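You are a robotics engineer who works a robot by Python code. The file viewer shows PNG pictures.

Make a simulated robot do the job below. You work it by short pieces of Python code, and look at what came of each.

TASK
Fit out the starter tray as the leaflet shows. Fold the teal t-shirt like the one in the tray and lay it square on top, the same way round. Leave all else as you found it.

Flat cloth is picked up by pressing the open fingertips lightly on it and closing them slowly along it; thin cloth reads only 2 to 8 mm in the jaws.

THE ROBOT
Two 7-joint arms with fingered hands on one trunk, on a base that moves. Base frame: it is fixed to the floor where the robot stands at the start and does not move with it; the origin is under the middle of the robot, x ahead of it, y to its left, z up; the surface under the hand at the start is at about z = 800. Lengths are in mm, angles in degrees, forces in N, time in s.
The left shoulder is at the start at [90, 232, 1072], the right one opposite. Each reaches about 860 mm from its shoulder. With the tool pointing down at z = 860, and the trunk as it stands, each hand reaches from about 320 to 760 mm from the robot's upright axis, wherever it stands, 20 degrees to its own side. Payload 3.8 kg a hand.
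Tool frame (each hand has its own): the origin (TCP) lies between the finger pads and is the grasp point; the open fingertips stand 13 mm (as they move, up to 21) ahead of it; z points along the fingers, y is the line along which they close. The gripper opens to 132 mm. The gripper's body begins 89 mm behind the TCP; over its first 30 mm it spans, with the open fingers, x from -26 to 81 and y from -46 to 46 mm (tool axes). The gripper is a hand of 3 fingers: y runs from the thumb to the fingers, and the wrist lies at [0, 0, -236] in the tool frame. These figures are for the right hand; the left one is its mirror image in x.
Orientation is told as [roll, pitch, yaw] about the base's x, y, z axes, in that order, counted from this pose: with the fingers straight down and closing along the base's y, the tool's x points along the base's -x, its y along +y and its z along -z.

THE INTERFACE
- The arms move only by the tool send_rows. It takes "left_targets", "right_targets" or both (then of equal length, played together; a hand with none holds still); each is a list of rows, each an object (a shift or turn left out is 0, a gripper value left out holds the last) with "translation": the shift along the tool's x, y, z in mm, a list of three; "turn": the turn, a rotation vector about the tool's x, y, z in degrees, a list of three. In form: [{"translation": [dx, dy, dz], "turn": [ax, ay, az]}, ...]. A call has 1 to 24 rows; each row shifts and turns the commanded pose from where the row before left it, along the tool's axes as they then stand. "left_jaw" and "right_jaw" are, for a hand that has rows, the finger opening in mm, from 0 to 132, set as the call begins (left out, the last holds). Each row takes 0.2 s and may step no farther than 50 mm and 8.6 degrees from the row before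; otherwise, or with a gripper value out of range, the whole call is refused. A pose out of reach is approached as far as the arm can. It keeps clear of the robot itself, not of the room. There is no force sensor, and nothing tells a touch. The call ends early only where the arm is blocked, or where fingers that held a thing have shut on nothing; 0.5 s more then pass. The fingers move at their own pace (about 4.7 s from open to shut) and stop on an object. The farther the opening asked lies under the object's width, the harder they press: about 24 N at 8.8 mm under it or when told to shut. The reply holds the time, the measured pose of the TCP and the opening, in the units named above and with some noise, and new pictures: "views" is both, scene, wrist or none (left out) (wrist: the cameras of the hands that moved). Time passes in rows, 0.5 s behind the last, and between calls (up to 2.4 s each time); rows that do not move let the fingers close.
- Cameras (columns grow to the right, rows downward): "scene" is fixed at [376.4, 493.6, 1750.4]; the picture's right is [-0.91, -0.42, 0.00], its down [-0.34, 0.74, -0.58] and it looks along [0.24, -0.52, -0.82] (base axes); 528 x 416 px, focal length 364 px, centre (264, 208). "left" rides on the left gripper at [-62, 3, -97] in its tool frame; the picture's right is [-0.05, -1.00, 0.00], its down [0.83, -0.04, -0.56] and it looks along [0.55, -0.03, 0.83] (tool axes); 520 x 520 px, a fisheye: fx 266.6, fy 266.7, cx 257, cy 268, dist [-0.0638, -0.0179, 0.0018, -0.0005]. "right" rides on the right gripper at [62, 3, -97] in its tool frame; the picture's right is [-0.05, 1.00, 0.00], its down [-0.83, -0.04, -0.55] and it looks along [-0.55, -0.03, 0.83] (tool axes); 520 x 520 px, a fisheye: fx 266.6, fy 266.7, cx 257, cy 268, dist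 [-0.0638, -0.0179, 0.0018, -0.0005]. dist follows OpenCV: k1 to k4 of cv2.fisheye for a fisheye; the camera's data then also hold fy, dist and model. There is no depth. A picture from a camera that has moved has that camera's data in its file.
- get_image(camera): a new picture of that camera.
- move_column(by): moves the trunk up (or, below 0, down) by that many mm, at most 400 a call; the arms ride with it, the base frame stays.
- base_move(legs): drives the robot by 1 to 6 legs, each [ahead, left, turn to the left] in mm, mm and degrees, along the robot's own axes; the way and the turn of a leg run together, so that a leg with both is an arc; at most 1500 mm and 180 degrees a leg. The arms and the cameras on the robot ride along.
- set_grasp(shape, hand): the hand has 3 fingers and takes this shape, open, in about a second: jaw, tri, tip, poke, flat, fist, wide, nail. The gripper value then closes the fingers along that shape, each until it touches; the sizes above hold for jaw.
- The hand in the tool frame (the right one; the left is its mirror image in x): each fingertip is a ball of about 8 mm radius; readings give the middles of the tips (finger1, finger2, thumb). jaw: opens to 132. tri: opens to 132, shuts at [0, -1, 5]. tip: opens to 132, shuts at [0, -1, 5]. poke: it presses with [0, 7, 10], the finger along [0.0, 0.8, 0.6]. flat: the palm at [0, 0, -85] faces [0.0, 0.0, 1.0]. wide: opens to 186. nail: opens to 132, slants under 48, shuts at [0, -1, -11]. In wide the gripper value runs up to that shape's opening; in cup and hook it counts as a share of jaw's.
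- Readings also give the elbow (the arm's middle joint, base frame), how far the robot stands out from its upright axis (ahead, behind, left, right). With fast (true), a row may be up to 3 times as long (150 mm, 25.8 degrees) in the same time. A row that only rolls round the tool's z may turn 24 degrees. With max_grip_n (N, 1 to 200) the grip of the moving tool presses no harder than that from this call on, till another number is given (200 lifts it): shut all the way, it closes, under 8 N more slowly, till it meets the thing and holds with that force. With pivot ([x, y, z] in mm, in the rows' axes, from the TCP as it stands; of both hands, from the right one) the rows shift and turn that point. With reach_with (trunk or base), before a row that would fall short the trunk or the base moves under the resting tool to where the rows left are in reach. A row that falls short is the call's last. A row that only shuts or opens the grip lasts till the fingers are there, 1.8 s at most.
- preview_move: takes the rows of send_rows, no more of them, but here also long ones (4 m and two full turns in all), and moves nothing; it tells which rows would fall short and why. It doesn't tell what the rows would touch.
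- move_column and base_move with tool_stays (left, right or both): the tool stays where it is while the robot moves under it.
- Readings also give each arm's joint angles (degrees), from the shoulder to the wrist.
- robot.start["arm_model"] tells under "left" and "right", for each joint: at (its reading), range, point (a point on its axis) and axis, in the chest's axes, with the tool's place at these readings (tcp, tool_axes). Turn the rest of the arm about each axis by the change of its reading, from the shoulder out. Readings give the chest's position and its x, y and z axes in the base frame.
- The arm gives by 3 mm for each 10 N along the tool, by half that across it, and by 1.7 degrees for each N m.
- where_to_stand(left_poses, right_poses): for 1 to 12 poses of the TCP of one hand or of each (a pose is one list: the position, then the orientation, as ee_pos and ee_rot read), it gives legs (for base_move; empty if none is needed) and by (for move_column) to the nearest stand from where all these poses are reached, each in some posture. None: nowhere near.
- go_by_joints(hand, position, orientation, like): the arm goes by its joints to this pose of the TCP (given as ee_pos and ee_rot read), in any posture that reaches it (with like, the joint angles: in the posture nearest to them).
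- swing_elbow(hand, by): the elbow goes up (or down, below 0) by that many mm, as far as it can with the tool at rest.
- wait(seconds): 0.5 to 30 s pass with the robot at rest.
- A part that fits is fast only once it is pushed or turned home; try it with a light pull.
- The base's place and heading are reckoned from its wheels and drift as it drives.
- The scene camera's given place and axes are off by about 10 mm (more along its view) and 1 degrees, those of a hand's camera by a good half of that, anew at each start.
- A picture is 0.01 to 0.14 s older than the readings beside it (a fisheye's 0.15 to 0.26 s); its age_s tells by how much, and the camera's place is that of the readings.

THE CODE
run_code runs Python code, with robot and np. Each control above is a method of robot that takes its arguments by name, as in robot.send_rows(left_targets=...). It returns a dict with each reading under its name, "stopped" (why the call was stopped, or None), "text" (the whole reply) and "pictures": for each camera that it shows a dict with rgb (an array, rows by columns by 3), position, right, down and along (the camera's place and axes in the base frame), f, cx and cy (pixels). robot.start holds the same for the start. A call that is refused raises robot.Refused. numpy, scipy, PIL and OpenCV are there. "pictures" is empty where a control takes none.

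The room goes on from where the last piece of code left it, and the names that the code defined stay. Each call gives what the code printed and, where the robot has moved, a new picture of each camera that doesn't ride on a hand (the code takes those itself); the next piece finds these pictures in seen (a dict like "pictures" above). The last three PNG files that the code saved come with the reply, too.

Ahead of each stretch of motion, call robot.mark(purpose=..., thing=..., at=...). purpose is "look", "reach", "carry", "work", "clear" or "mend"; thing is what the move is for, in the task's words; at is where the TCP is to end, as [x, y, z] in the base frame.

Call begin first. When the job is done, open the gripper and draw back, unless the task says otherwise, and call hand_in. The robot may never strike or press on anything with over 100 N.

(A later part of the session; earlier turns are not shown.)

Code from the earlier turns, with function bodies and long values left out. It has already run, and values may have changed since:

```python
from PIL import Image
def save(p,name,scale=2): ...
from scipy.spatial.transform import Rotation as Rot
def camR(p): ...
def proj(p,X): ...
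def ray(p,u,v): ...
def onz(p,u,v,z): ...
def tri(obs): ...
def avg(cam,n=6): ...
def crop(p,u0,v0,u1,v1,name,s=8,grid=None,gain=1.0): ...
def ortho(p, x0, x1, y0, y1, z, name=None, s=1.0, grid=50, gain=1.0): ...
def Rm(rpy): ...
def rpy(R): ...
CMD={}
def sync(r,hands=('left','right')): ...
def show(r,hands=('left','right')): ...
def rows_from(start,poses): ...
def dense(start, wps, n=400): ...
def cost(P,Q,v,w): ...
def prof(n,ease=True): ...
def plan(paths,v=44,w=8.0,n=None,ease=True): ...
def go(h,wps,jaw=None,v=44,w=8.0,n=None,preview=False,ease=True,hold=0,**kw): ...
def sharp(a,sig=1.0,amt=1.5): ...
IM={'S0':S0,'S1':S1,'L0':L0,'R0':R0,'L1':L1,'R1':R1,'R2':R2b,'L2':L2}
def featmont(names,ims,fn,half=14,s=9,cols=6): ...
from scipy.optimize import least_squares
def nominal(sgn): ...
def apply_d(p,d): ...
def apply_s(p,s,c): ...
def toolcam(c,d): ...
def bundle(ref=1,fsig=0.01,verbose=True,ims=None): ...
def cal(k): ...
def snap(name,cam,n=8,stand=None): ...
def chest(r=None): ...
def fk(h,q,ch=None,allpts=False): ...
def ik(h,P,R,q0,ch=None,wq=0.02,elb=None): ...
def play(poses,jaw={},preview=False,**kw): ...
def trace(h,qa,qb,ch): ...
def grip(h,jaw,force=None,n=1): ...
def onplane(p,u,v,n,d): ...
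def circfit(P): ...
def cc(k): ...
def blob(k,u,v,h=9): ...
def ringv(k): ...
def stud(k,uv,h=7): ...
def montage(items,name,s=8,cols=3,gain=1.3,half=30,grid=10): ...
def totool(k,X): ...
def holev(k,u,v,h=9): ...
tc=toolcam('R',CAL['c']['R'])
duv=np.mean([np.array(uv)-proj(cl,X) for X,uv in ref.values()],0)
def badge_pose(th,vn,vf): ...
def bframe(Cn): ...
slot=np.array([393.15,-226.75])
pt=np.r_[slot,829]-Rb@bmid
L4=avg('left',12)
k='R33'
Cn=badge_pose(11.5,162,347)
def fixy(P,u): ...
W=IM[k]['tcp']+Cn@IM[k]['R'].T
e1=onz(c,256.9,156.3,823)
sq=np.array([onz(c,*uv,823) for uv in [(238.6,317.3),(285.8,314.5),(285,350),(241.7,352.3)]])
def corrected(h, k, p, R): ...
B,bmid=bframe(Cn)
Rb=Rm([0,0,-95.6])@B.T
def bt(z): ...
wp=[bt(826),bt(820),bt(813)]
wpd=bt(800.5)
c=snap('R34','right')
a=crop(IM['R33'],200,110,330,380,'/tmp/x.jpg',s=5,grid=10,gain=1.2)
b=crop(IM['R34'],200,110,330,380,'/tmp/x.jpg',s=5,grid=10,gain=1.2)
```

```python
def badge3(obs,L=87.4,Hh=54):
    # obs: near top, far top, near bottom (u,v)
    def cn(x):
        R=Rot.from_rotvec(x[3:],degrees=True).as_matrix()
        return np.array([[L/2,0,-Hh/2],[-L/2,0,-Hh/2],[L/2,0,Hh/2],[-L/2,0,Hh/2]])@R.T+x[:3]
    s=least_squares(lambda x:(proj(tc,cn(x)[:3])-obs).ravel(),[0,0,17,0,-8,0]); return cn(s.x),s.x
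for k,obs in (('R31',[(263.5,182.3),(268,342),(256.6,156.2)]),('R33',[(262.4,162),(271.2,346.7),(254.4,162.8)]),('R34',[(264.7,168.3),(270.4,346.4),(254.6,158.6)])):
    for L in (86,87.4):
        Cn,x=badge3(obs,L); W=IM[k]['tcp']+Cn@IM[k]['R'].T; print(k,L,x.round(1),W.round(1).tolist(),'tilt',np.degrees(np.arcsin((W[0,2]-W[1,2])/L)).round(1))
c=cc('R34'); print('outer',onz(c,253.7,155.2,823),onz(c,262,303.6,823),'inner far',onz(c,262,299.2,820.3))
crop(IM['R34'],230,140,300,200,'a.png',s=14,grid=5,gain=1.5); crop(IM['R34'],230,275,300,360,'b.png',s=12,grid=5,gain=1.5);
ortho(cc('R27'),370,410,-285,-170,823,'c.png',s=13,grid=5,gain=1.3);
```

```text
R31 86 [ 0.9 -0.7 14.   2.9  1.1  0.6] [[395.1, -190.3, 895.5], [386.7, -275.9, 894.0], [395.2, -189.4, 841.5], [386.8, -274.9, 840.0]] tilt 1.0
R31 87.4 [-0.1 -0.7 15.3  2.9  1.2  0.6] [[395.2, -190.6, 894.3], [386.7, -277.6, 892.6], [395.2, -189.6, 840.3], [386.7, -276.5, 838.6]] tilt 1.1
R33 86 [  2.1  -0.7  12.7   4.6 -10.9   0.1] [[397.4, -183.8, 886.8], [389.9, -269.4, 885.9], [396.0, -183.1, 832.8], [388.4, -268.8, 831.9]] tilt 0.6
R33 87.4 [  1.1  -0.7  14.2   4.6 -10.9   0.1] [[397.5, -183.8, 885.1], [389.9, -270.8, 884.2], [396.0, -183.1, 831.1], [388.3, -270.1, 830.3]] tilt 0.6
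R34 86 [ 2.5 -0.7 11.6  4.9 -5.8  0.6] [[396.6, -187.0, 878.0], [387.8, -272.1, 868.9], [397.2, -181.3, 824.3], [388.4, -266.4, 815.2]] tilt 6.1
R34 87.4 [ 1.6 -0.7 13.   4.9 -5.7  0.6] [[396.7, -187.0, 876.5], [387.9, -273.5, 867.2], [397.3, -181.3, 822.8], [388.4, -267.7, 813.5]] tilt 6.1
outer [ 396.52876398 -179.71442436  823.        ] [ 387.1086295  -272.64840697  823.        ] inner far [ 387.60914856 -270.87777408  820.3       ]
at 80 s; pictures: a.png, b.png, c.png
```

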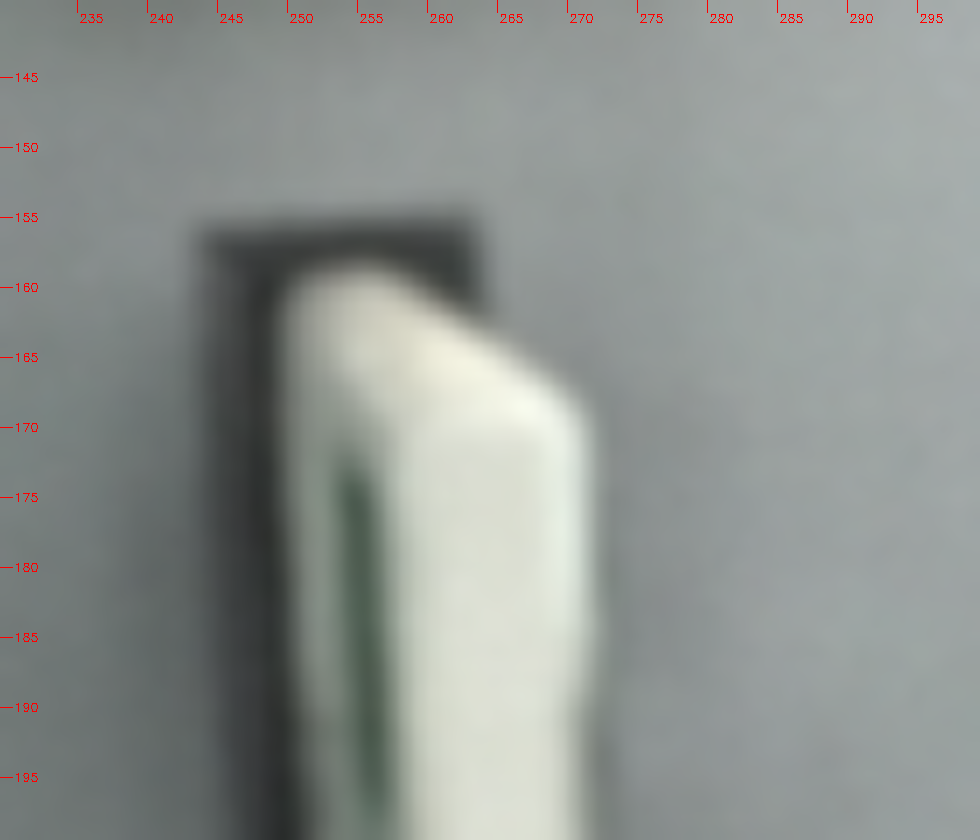

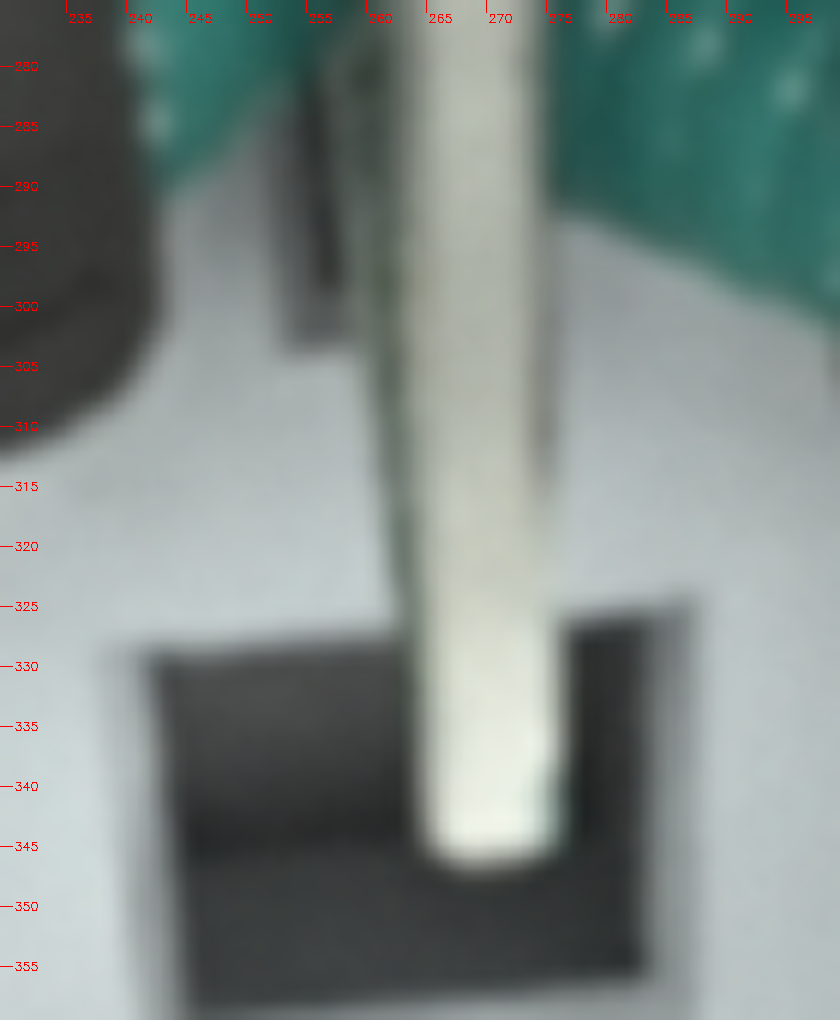

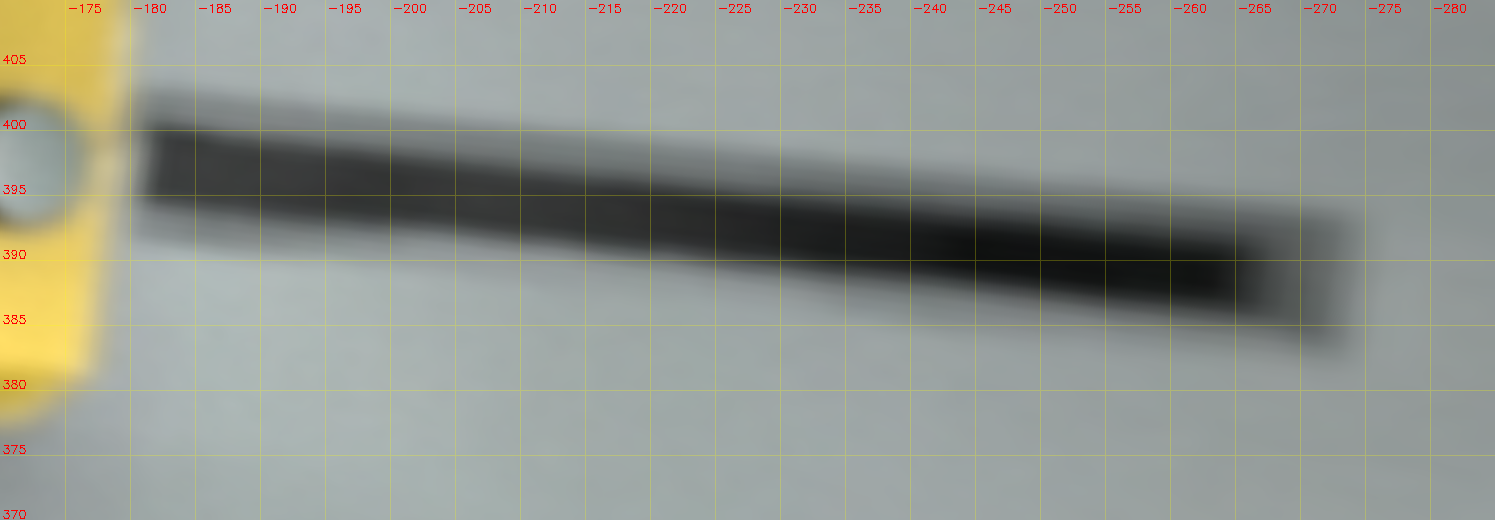

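```python
k='R34'
Cn,x=badge3([(264.7,168.3),(270.4,346.4),(254.6,158.6)],87.0); B,bmid=bframe(Cn)
def bt2(tilt,znear,ynear):
    Rw=Rm([0,0,-95.75])@Rot.from_euler('y',tilt,degrees=True).as_matrix()
    Rb=Rw@B.T
    xn=396.75+(ynear+179.7)*np.tan(np.radians(5.75))
    p=np.array([xn,ynear,znear])-Rb@Cn[2]
    return p-np.array([-0.4,-0.4,0.6]),Rb
for t in (6.1,-6.1):
    p,Rb=bt2(t,823,-181.3); print(t,p.round(1),rpy(Rb).round(1),(p+Cn@Rb.T).round(1)[2:])
print(IM[k]['tcp'],rpy(IM[k]['R']))
```

```text
6.1 [ 391.6 -231.1  856.6] [  5.1  11.8 -94.9] [[ 397.  -180.9  822.4]
 [ 388.3 -267.   813.2]]
-6.1 [ 392.5 -222.8  866.5] [  4.9  -0.4 -94.9] [[ 397.  -180.9  822.4]
 [ 388.3 -267.   831.6]]
[ 391.8 -231.5  857.4] [  5.   11.8 -95. ]
at 80 s; pictures: none, as the robot has not moved
```

```python
wp=[bt2(6.1,824,-183.0),bt2(5.5,823,-183.9),bt2(3.5,820,-183.8),bt2(1.5,816.5,-183.5),bt2(0,813,-183.2)]
for p,Rb in wp: print(p.round(1),rpy(Rb).round(1))
r=play({'right':wp+[wp[-1]]}); show(r,['right'])
c=snap('R35','right')
a=crop(IM['R34'],200,110,330,380,'/tmp/x.jpg',s=5,grid=10,gain=1.2); b=crop(IM['R35'],200,110,330,380,'/tmp/x.jpg',s=5,grid=10,gain=1.2); Image.fromarray(np.hstack([a,b])).save('a.png')
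```

```text
[ 391.5 -232.8  857.6] [  5.1  11.8 -94.9]
[ 391.4 -233.4  857.1] [  5.1  11.2 -94.9]
[ 391.5 -232.   855.8] [  5.    9.2 -94.9]
[ 391.7 -230.4  854. ] [  5.    7.2 -94.9]
[ 391.8 -229.1  851.8] [  5.    5.7 -94.9]
t 81.3 stopped None
right [391.1, -228.7, 852.1] [5.1, 5.8, -94.9] open 1.2 tips [[12.6, 7.8, 5.1], [-11.1, 7.8, 4.6], [0.0, -8.3, 3.2]] q [133.2, 40.9, -89.0, 127.1, 93.1, -69.7, 114.8] elb [425.1, -533.0, 1168.0] | cmd [ 391.8 -229.1  851.8] [  5.    5.7 -94.9]
base [53.0, -231.1, -5.0] chest [96.3, -234.7, 1058.3] [0.8774, -0.0752, -0.4739] trunk [-359.0, 122.0]
at 81 s; pictures: scene, a.png
```

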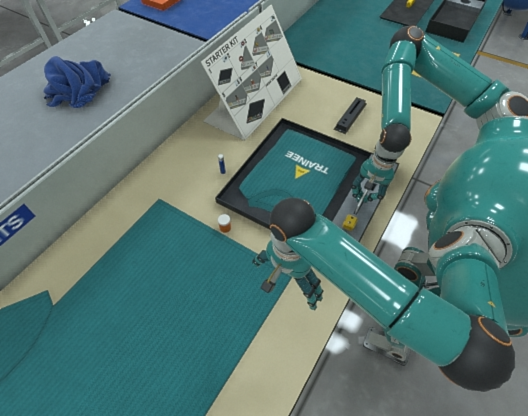

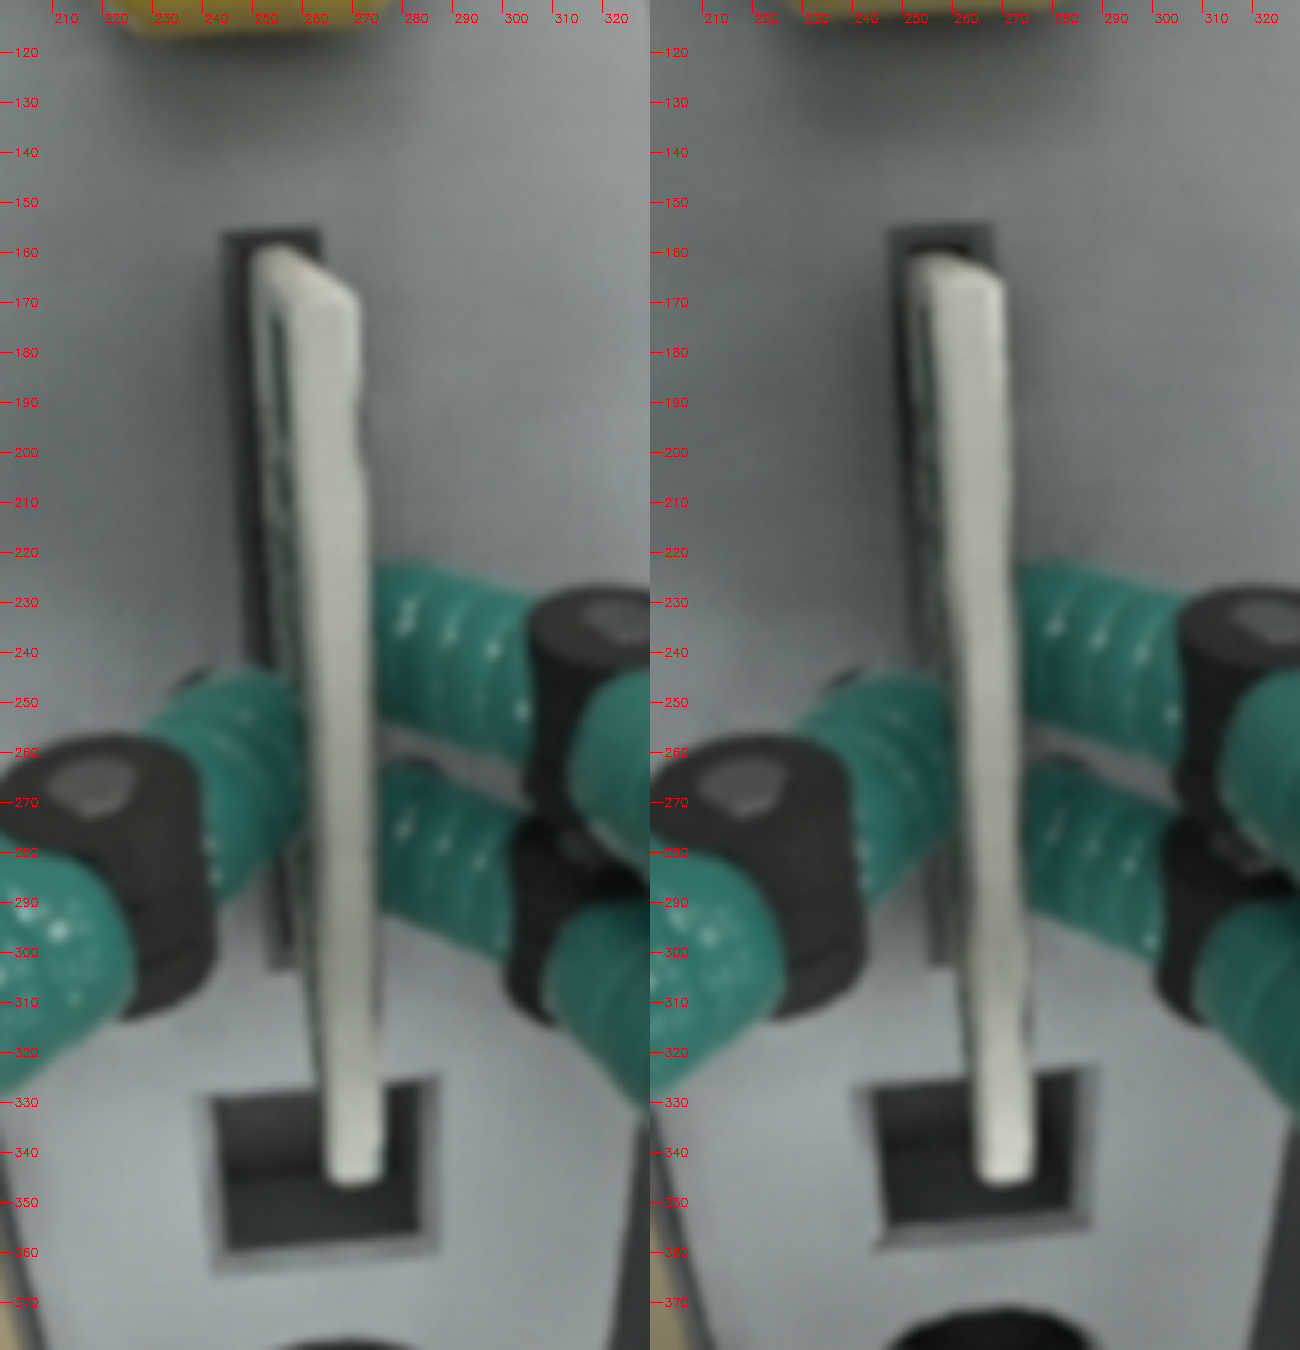

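```python
robot.mark(purpose='work',thing='badge, pressed home',at=[391.8,-228.5,842])
p=CMD['right'][0]+[0,0.6,-13.5]
r=go('right',[(p,None)],n=5,ease=False,hold=1)
c=snap('R36','right')
a=crop(IM['R35'],200,110,330,380,'/tmp/x.jpg',s=5,grid=10,gain=1.2); b=crop(IM['R36'],200,110,330,380,'/tmp/x.jpg',s=5,grid=10,gain=1.2); Image.fromarray(np.hstack([a,b])).save('a.png')
L5=avg('left',12); IM['L5']=L5
crop(L5,205,340,285,420,'b.png',s=12,grid=10,gain=1.3);
```

```text
t 82.6 stopped None
right [391.5, -228.6, 843.8] [5.3, 6.1, -94.9] open 1.8 tips [[11.7, 8.0, 3.3], [-11.1, 7.8, 4.6], [0.0, -8.3, 3.2]] q [132.2, 40.5, -89.7, 127.2, 91.2, -69.1, 115.5] elb [427.0, -532.0, 1162.9] | cmd [ 391.8 -228.5  838.3] [  5.    5.7 -94.9]
base [53.0, -231.1, -5.0] chest [95.9, -235.4, 1058.4] [0.8777, -0.0751, -0.4732] trunk [-359.0, 122.0]
at 83 s; pictures: scene, a.png, b.png
```

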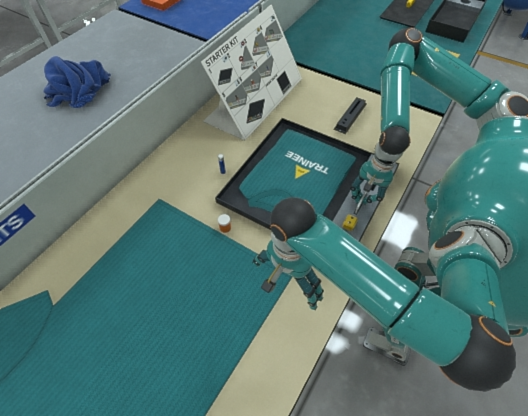

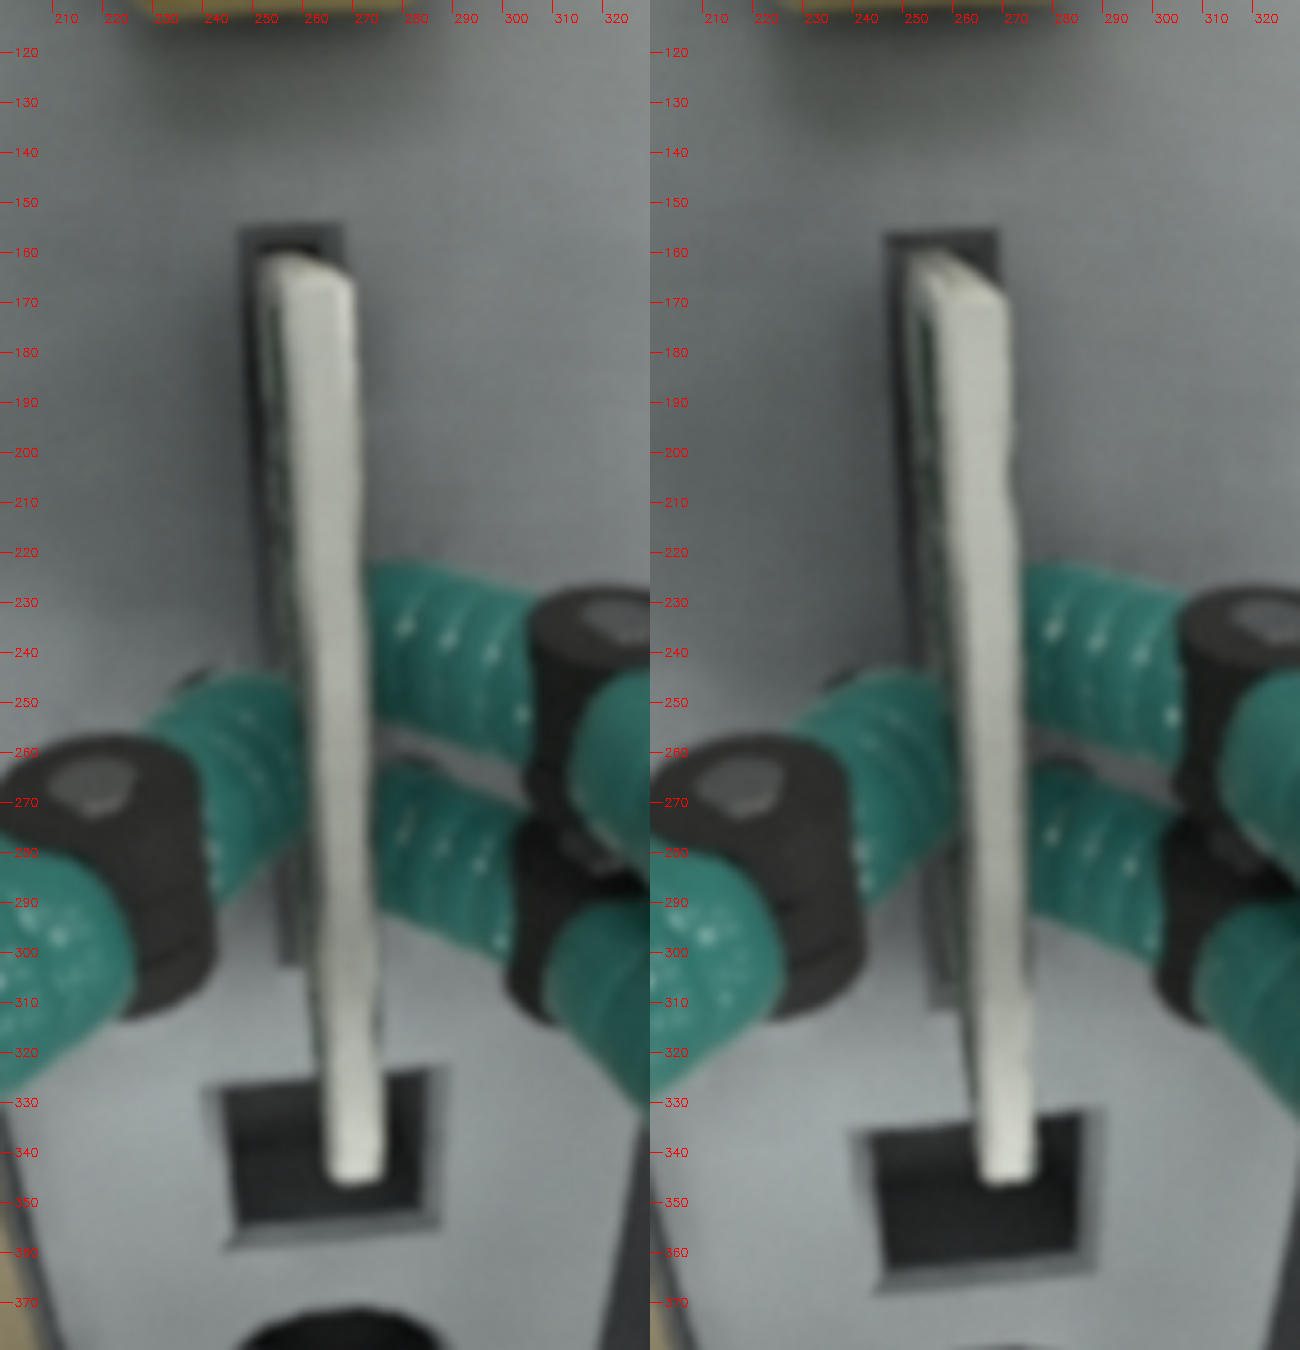

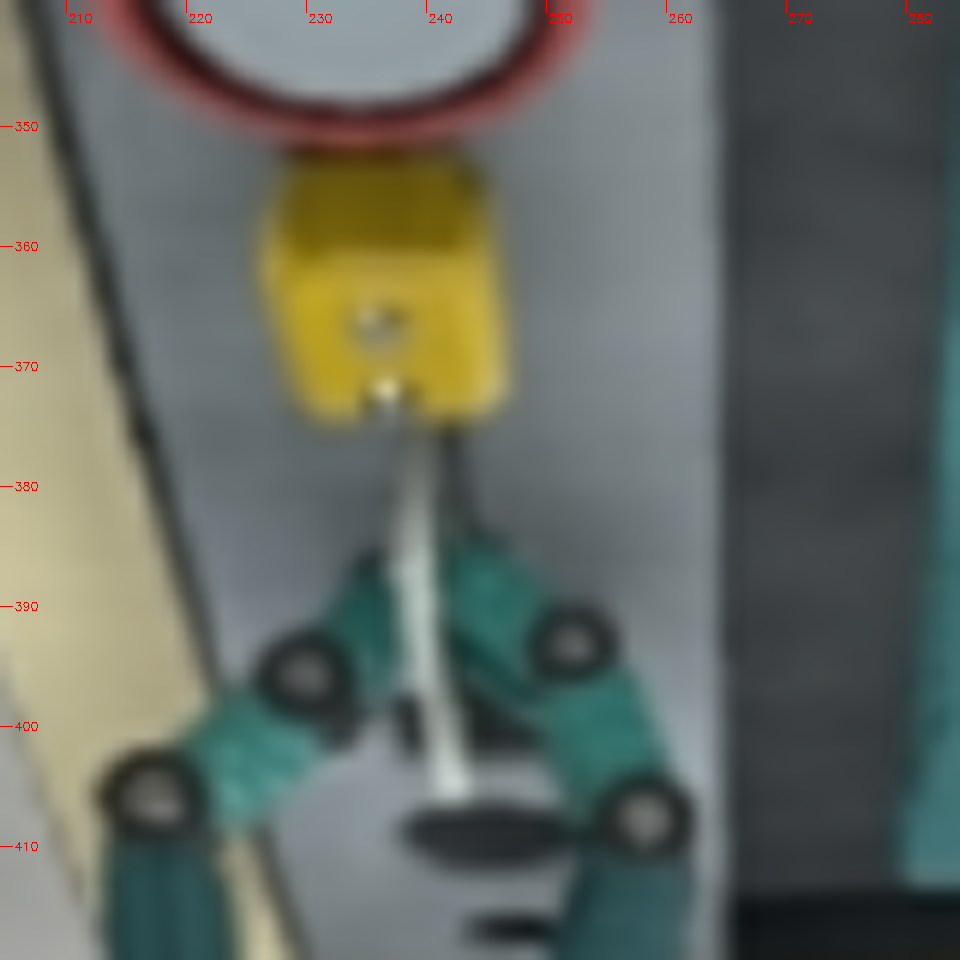

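```python
robot.mark(purpose='clear',thing='badge',at=[391.5,-232,885])
p=CMD['right'][0]+[0,0,5]
r=go('right',[(p,None)],n=1,jaw=24,max_grip_n=200,hold=3)
montage([(IM['R21'],62,188),(IM['R22'],36,212),(IM['R31'],291,405),(IM['R10'],105,305),(IM['R0'],246,205),(IM['R36'],291,420)],'b.png',s=7,half=36,gain=1.5,grid=10);
```

```text
t 83.9 stopped None
right [391.5, -228.7, 843.7] [5.1, 5.7, -94.9] open 24.3 tips [[11.8, 18.0, 4.5], [-12.0, 19.3, 4.5], [-0.4, -21.1, 3.7]] q [132.3, 40.4, -89.7, 127.0, 91.6, -69.4, 115.2] elb [426.9, -531.0, 1163.0] | cmd [ 391.8 -228.5  843.3] [  5.    5.7 -94.9]
base [53.0, -231.1, -5.0] chest [96.4, -235.1, 1058.2] [0.8774, -0.0751, -0.4738] trunk [-359.0, 122.0]
at 84 s; pictures: scene, b.png
```

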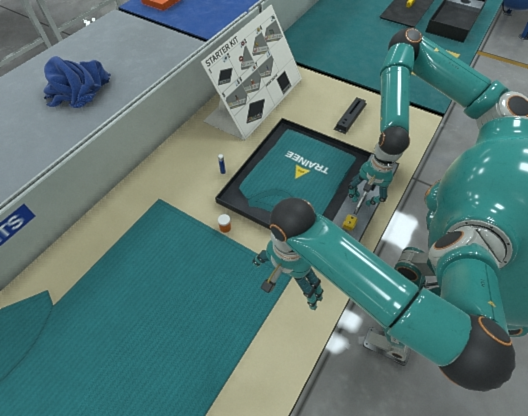

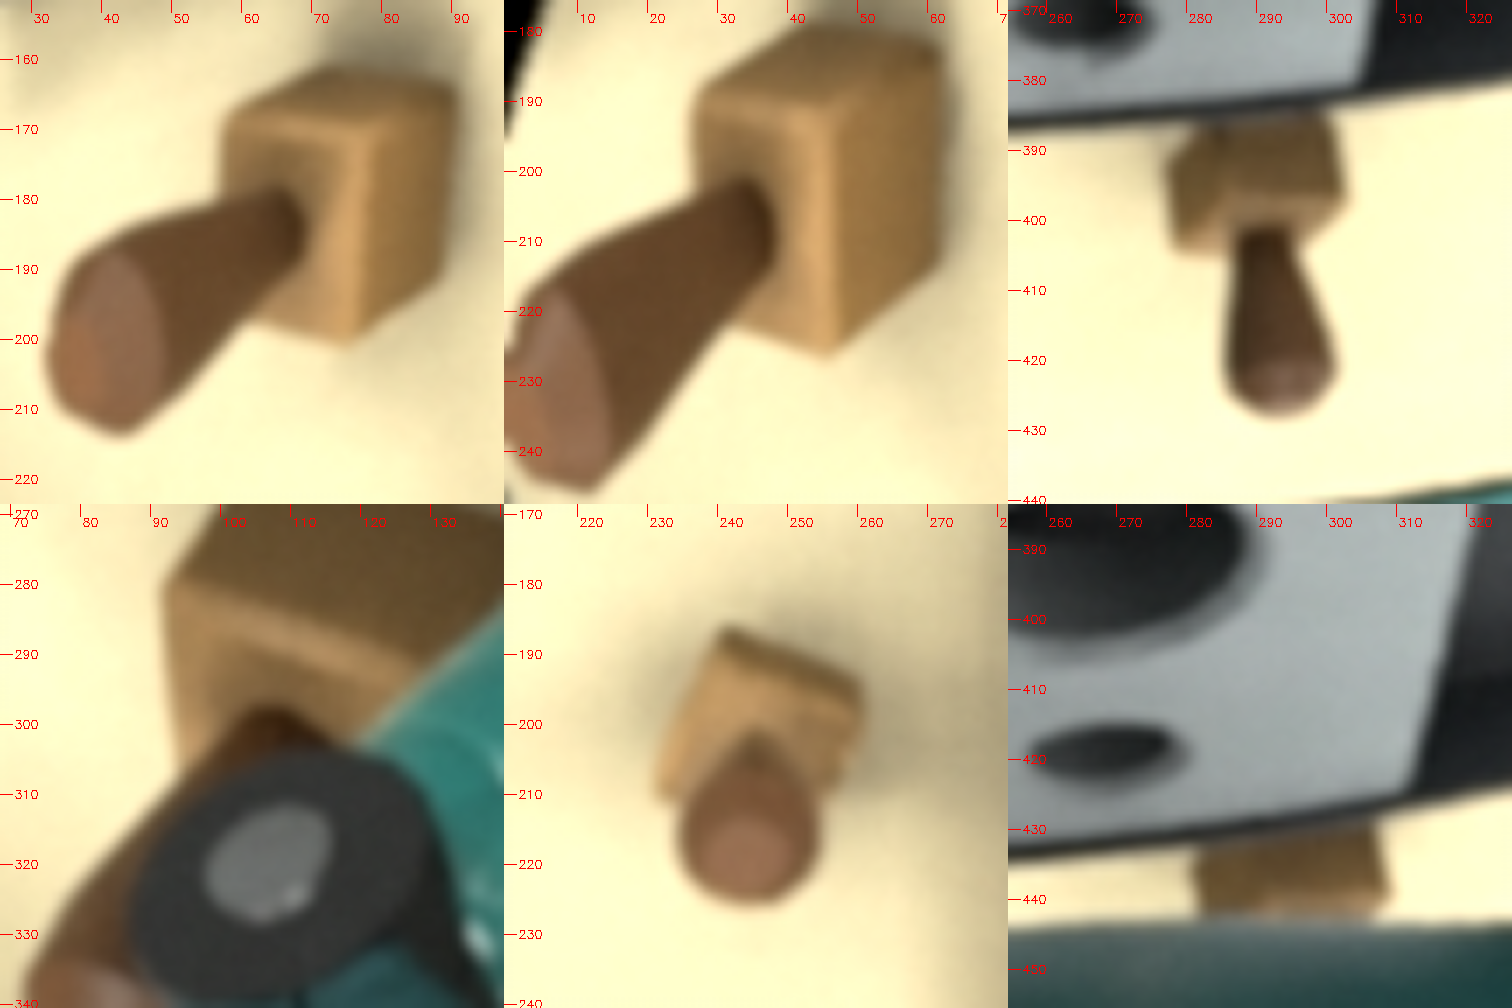

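```python
kt=tri([(cc('R21'),37,202),(cc('R31'),294,424.5)]); print('knob top',kt)
bc=tri([(cc('R21'),77,169.5),(cc('R22'),45,191),(cc('R31'),302.5,397.5)]); print('block corner',bc)
z=bc[0][2]
cs=np.array([onz(cc('R21'),*uv,z) for uv in [(58,168),(77,169.5),(75.5,201)]]); print(cs.round(1), np.degrees(np.arctan2(*(cs[1]-cs[2])[:2])),(cs[0]+cs[2])/2)
robot.mark(purpose='reach',thing='stamp',at=[399,-497,857])
wp=[([391.8,-231,880],[3,4,-95]),([395,-320,905],[0,0,-103]),([399,-470,903],[0,0,-116]),([398,-496,892],[0,0,-117])]
ps=plan({'right':wp}); play(ps,preview=True)
go('right',wp+[([398,-496,857],None)],preview=True)
```

```text
knob top (array([ 399.06048214, -497.8323876 ,  860.28342399]), [array([-0.1,  0.1]), array([-0. , -0.1])])
block corner (array([ 416.073723  , -492.243697  ,  821.33782302]), [array([-1.2,  1.3]), array([ 0. , -0.1]), array([ 0.6, -0.8])])
[[ 395.7 -481.2  821.3]
 [ 417.8 -491.7  821.3]
 [ 405.6 -516.2  821.3]] 26.47978181905777 [ 400.63314702 -498.72131818  821.33782302]
9 rows: every row is in reach
10 rows: every row is in reach
at 84 s; pictures: scene
```

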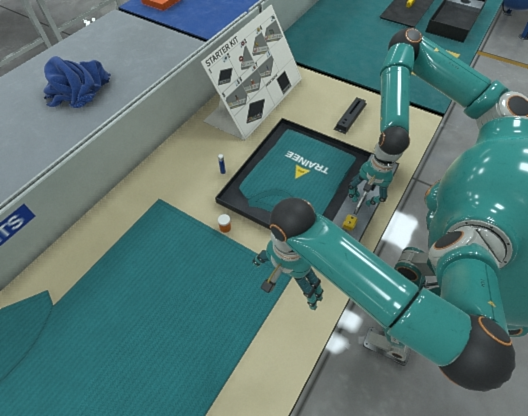

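```python
wp[-1]=([397.5,-496.5,884],[0,0,-116.5])
r=go('right',wp,jaw=40,hold=1)
c=snap('R37','right'); save(c,'a.png')
ortho(c,365,435,-540,-460,821.5,'b.png',s=12,grid=10,gain=1.2)
ortho(c,365,435,-540,-460,856,'c.png',s=12,grid=10,gain=1.5);
```

```text
t 86.1 stopped None
right [397.4, -496.8, 884.5] [-0.1, 0.3, -116.2] open 39.0 tips [[12.0, 28.1, 5.0], [-12.1, 28.1, 4.5], [0.3, -28.8, 4.8]] q [126.5, 92.6, -88.8, 137.6, 104.3, -80.4, 91.7] elb [249.0, -755.0, 1162.1] | cmd [ 397.5 -496.5  884. ] [   0.     0.  -116.5]
base [53.0, -231.1, -5.0] chest [96.4, -235.2, 1058.4] [0.8775, -0.0751, -0.4736] trunk [-359.0, 122.0]
at 86 s; pictures: scene, a.png, b.png, c.png
```

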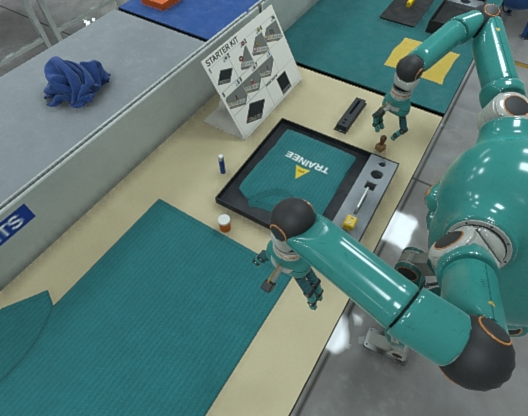

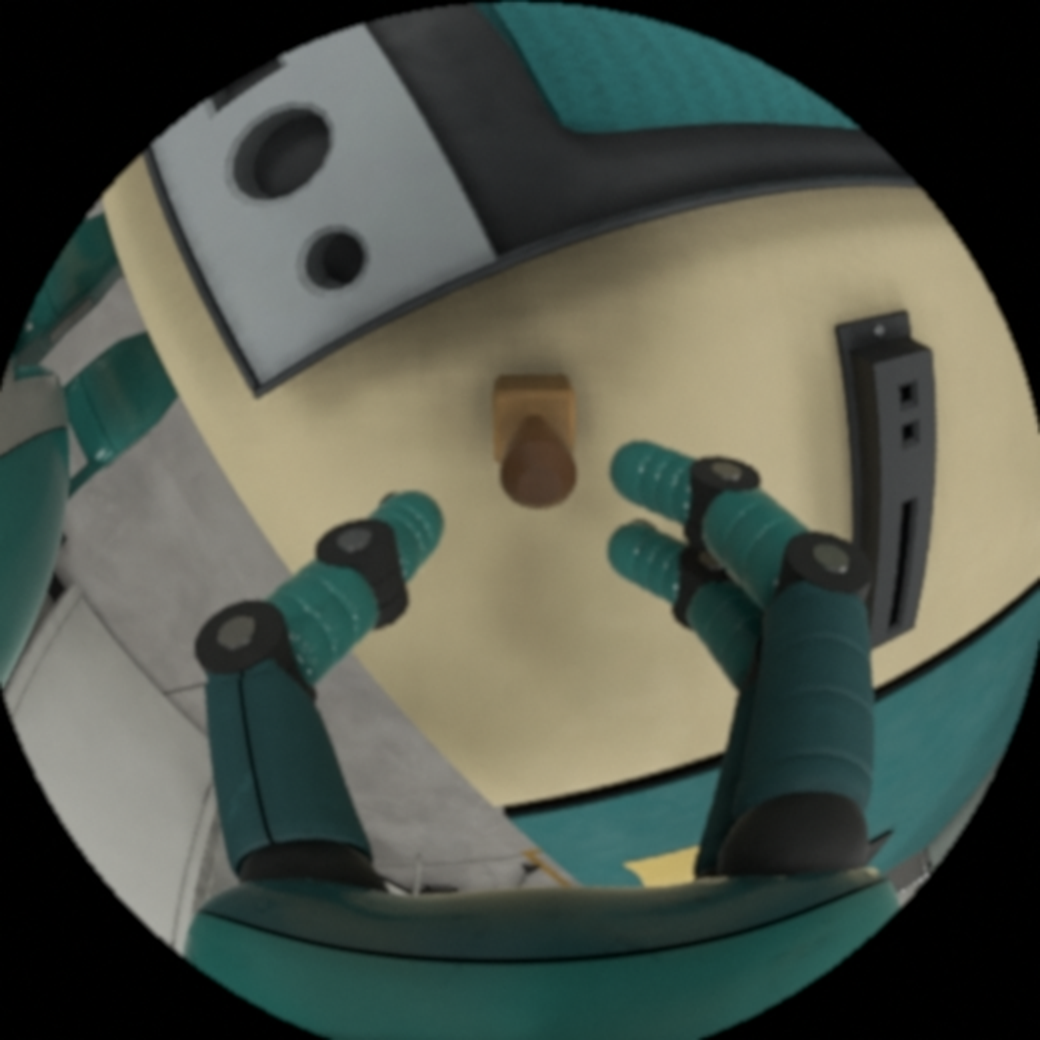

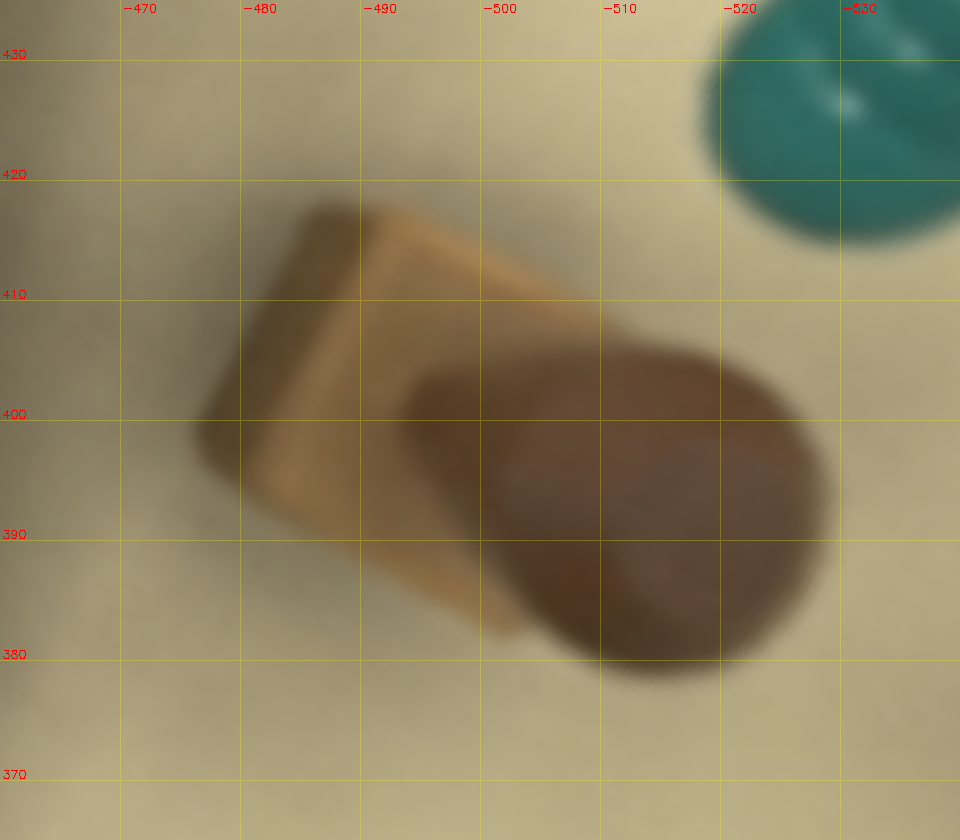

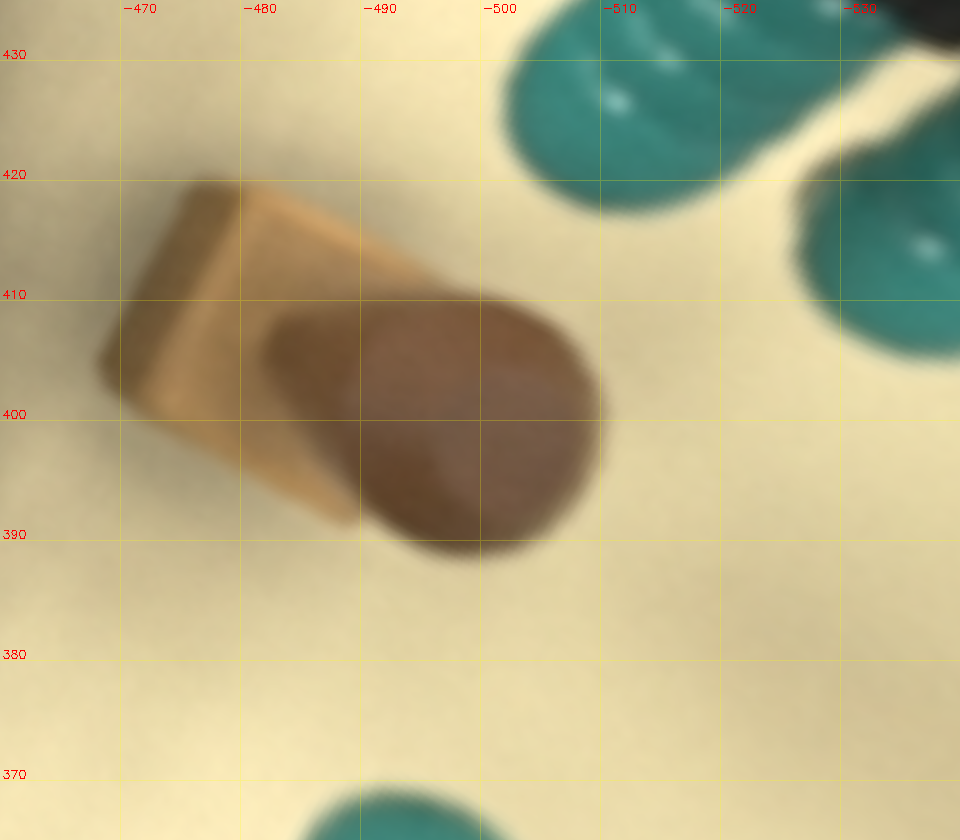

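```python
r=go('right',[([397.6,-496.9,854],[0,0,-116.7])],v=11)
r=grip('right',0,6)
c=snap('R38','right')
robot.mark(purpose='carry',thing='stamp into the square hole of the tray',at=[381,-308,858])
r=go('right',[([397.6,-496.9,880],None)],v=10,hold=1)
c=snap('R39','right')
a=crop(IM['R38'],200,170,330,310,'/tmp/x.jpg',s=6,grid=10,gain=1.4); b=crop(IM['R39'],200,170,330,310,'/tmp/x.jpg',s=6,grid=10,gain=1.4); Image.fromarray(np.hstack([a,b])).save('a.png')
```

```text
t 87.2 stopped None
right [397.5, -496.6, 854.5] [-0.1, 0.2, -116.7] open 39.0 tips [[12.0, 28.1, 5.0], [-12.1, 28.1, 4.5], [0.3, -28.8, 4.8]] q [125.1, 91.4, -93.7, 138.4, 99.2, -76.3, 93.5] elb [255.9, -752.9, 1156.1] | cmd [ 397.6 -496.9  854. ] [   0.     0.  -116.7]
base [53.0, -231.1, -5.0] chest [96.4, -235.0, 1058.0] [0.8773, -0.0752, -0.4741] trunk [-359.0, 122.0]
t 88.7 stopped None
right [397.6, -497.0, 854.7] [-0.1, 0.2, -116.7] open 12.6 tips [[11.9, 17.0, 5.5], [-11.7, 16.2, 6.0], [-0.3, -14.0, 4.5]] q [125.1, 91.4, -93.6, 138.4, 99.2, -76.3, 93.5] elb [255.9, -752.9, 1156.1] | cmd [ 397.6 -496.9  854. ] [   0.     0.  -116.7]
base [53.0, -231.1, -5.0] chest [96.4, -235.0, 1058.0] [0.8773, -0.0751, -0.4741] trunk [-359.0, 122.0]
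t 89.7 stopped None
right [397.1, -497.0, 881.1] [-0.1, 0.3, -116.7] open 12.6 tips [[11.9, 17.0, 5.5], [-11.7, 16.2, 6.0], [-0.3, -14.0, 4.5]] q [127.8, 92.6, -91.0, 137.8, 103.8, -79.6, 92.3] elb [249.0, -754.1, 1163.0] | cmd [ 397.6 -496.9  880. ] [   0.     0.  -116.7]
base [53.0, -231.1, -5.0] chest [96.3, -235.0, 1058.0] [0.8773, -0.0751, -0.474] trunk [-359.0, 122.0]
at 90 s; pictures: scene, a.png
```

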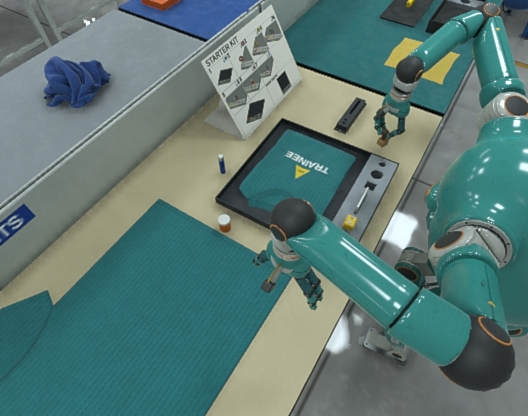

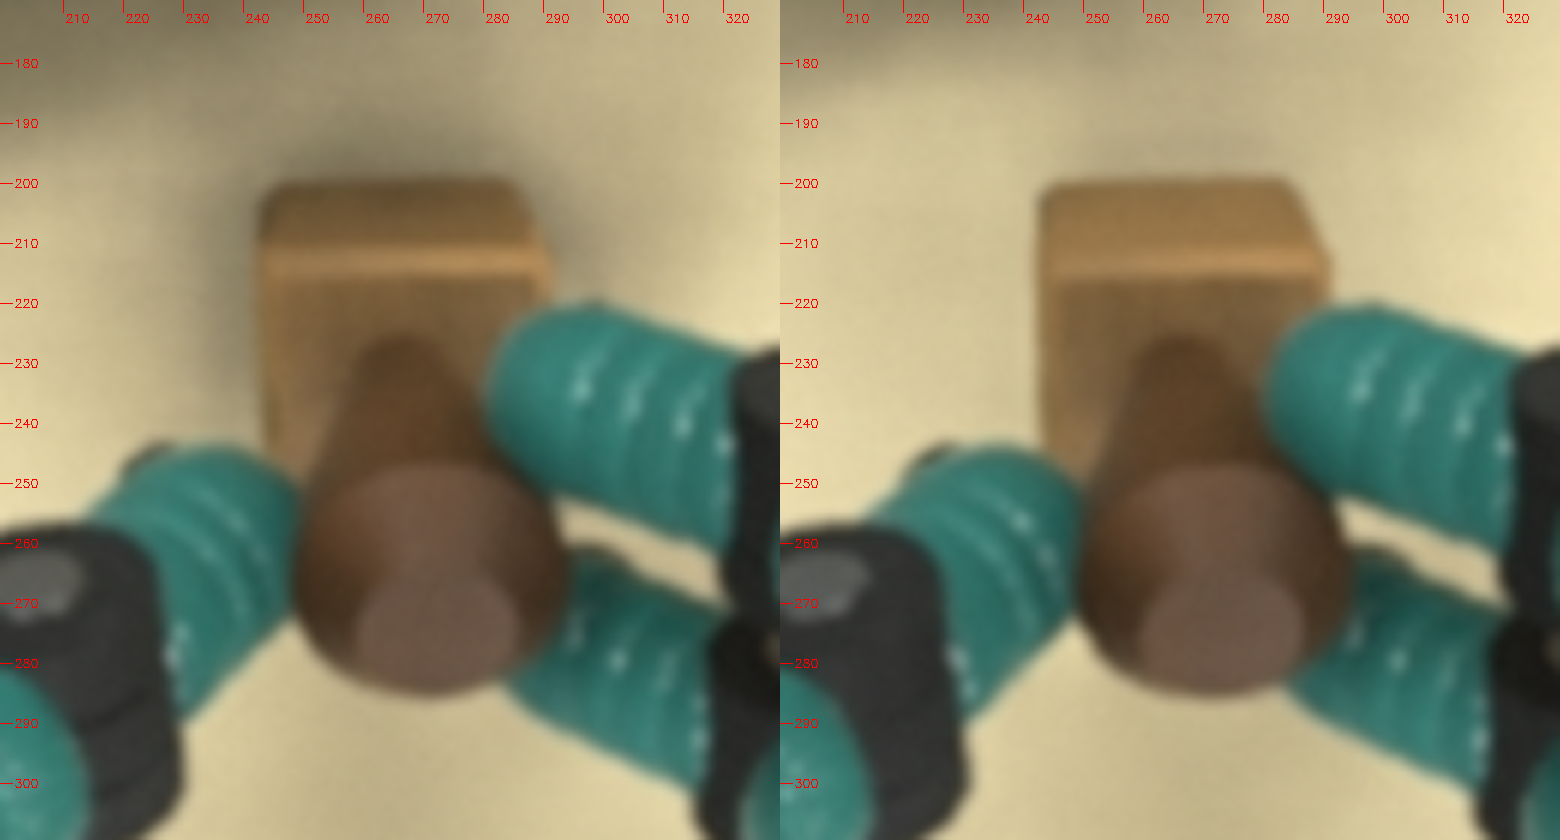

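```python
nb=[onplane(tc,*uv,[0,0,1],53.5) for uv in [(242.3,199.6),(286,198.8)]]; nt=[onplane(tc,*uv,[0,0,1],34.5) for uv in [(242,211),(291.3,210.2)]]
kn=onplane(tc,271,265.5,[0,0,1],-3); print(np.round(nb,1),np.round(nt,1),kn.round(1))
wp=[([394,-470,897],[0,0,-113]),([381,-360,895],[0,0,-98]),([379,-328,887],[0,0,-95.7])]
go('right',wp,v=30,preview=True)
r=go('right',wp,v=30,w=6,hold=1)
c=snap('R40','right'); save(c,'a.png')
ortho(c,350,420,-345,-265,823,'b.png',s=12,grid=10,gain=1.3)
crop(IM['R40'],200,150,330,310,'c.png',s=7,grid=10,gain=1.4);
```

```text
[[ 14.4 -12.3  53.5]
 [ 13.6  15.3  53.5]] [[ 13.9 -11.5  34.5]
 [ 13.1  16.5  34.5]] [ 0.8  3.  -3. ]
7 rows: every row is in reach
t 91.5 stopped None
right [379.0, -327.6, 888.4] [-0.2, 0.0, -95.8] open 12.6 tips [[11.9, 17.0, 5.5], [-11.7, 16.2, 6.0], [-0.3, -14.0, 4.5]] q [133.0, 58.1, -85.6, 133.6, 106.0, -77.4, 102.7] elb [387.2, -620.9, 1182.0] | cmd [ 379. -328.  887.] [  0.    0.  -95.7]
base [53.0, -231.1, -5.0] chest [96.3, -235.2, 1058.1] [0.8774, -0.0751, -0.4739] trunk [-359.0, 122.0]
at 92 s; pictures: scene, a.png, b.png, c.png
```

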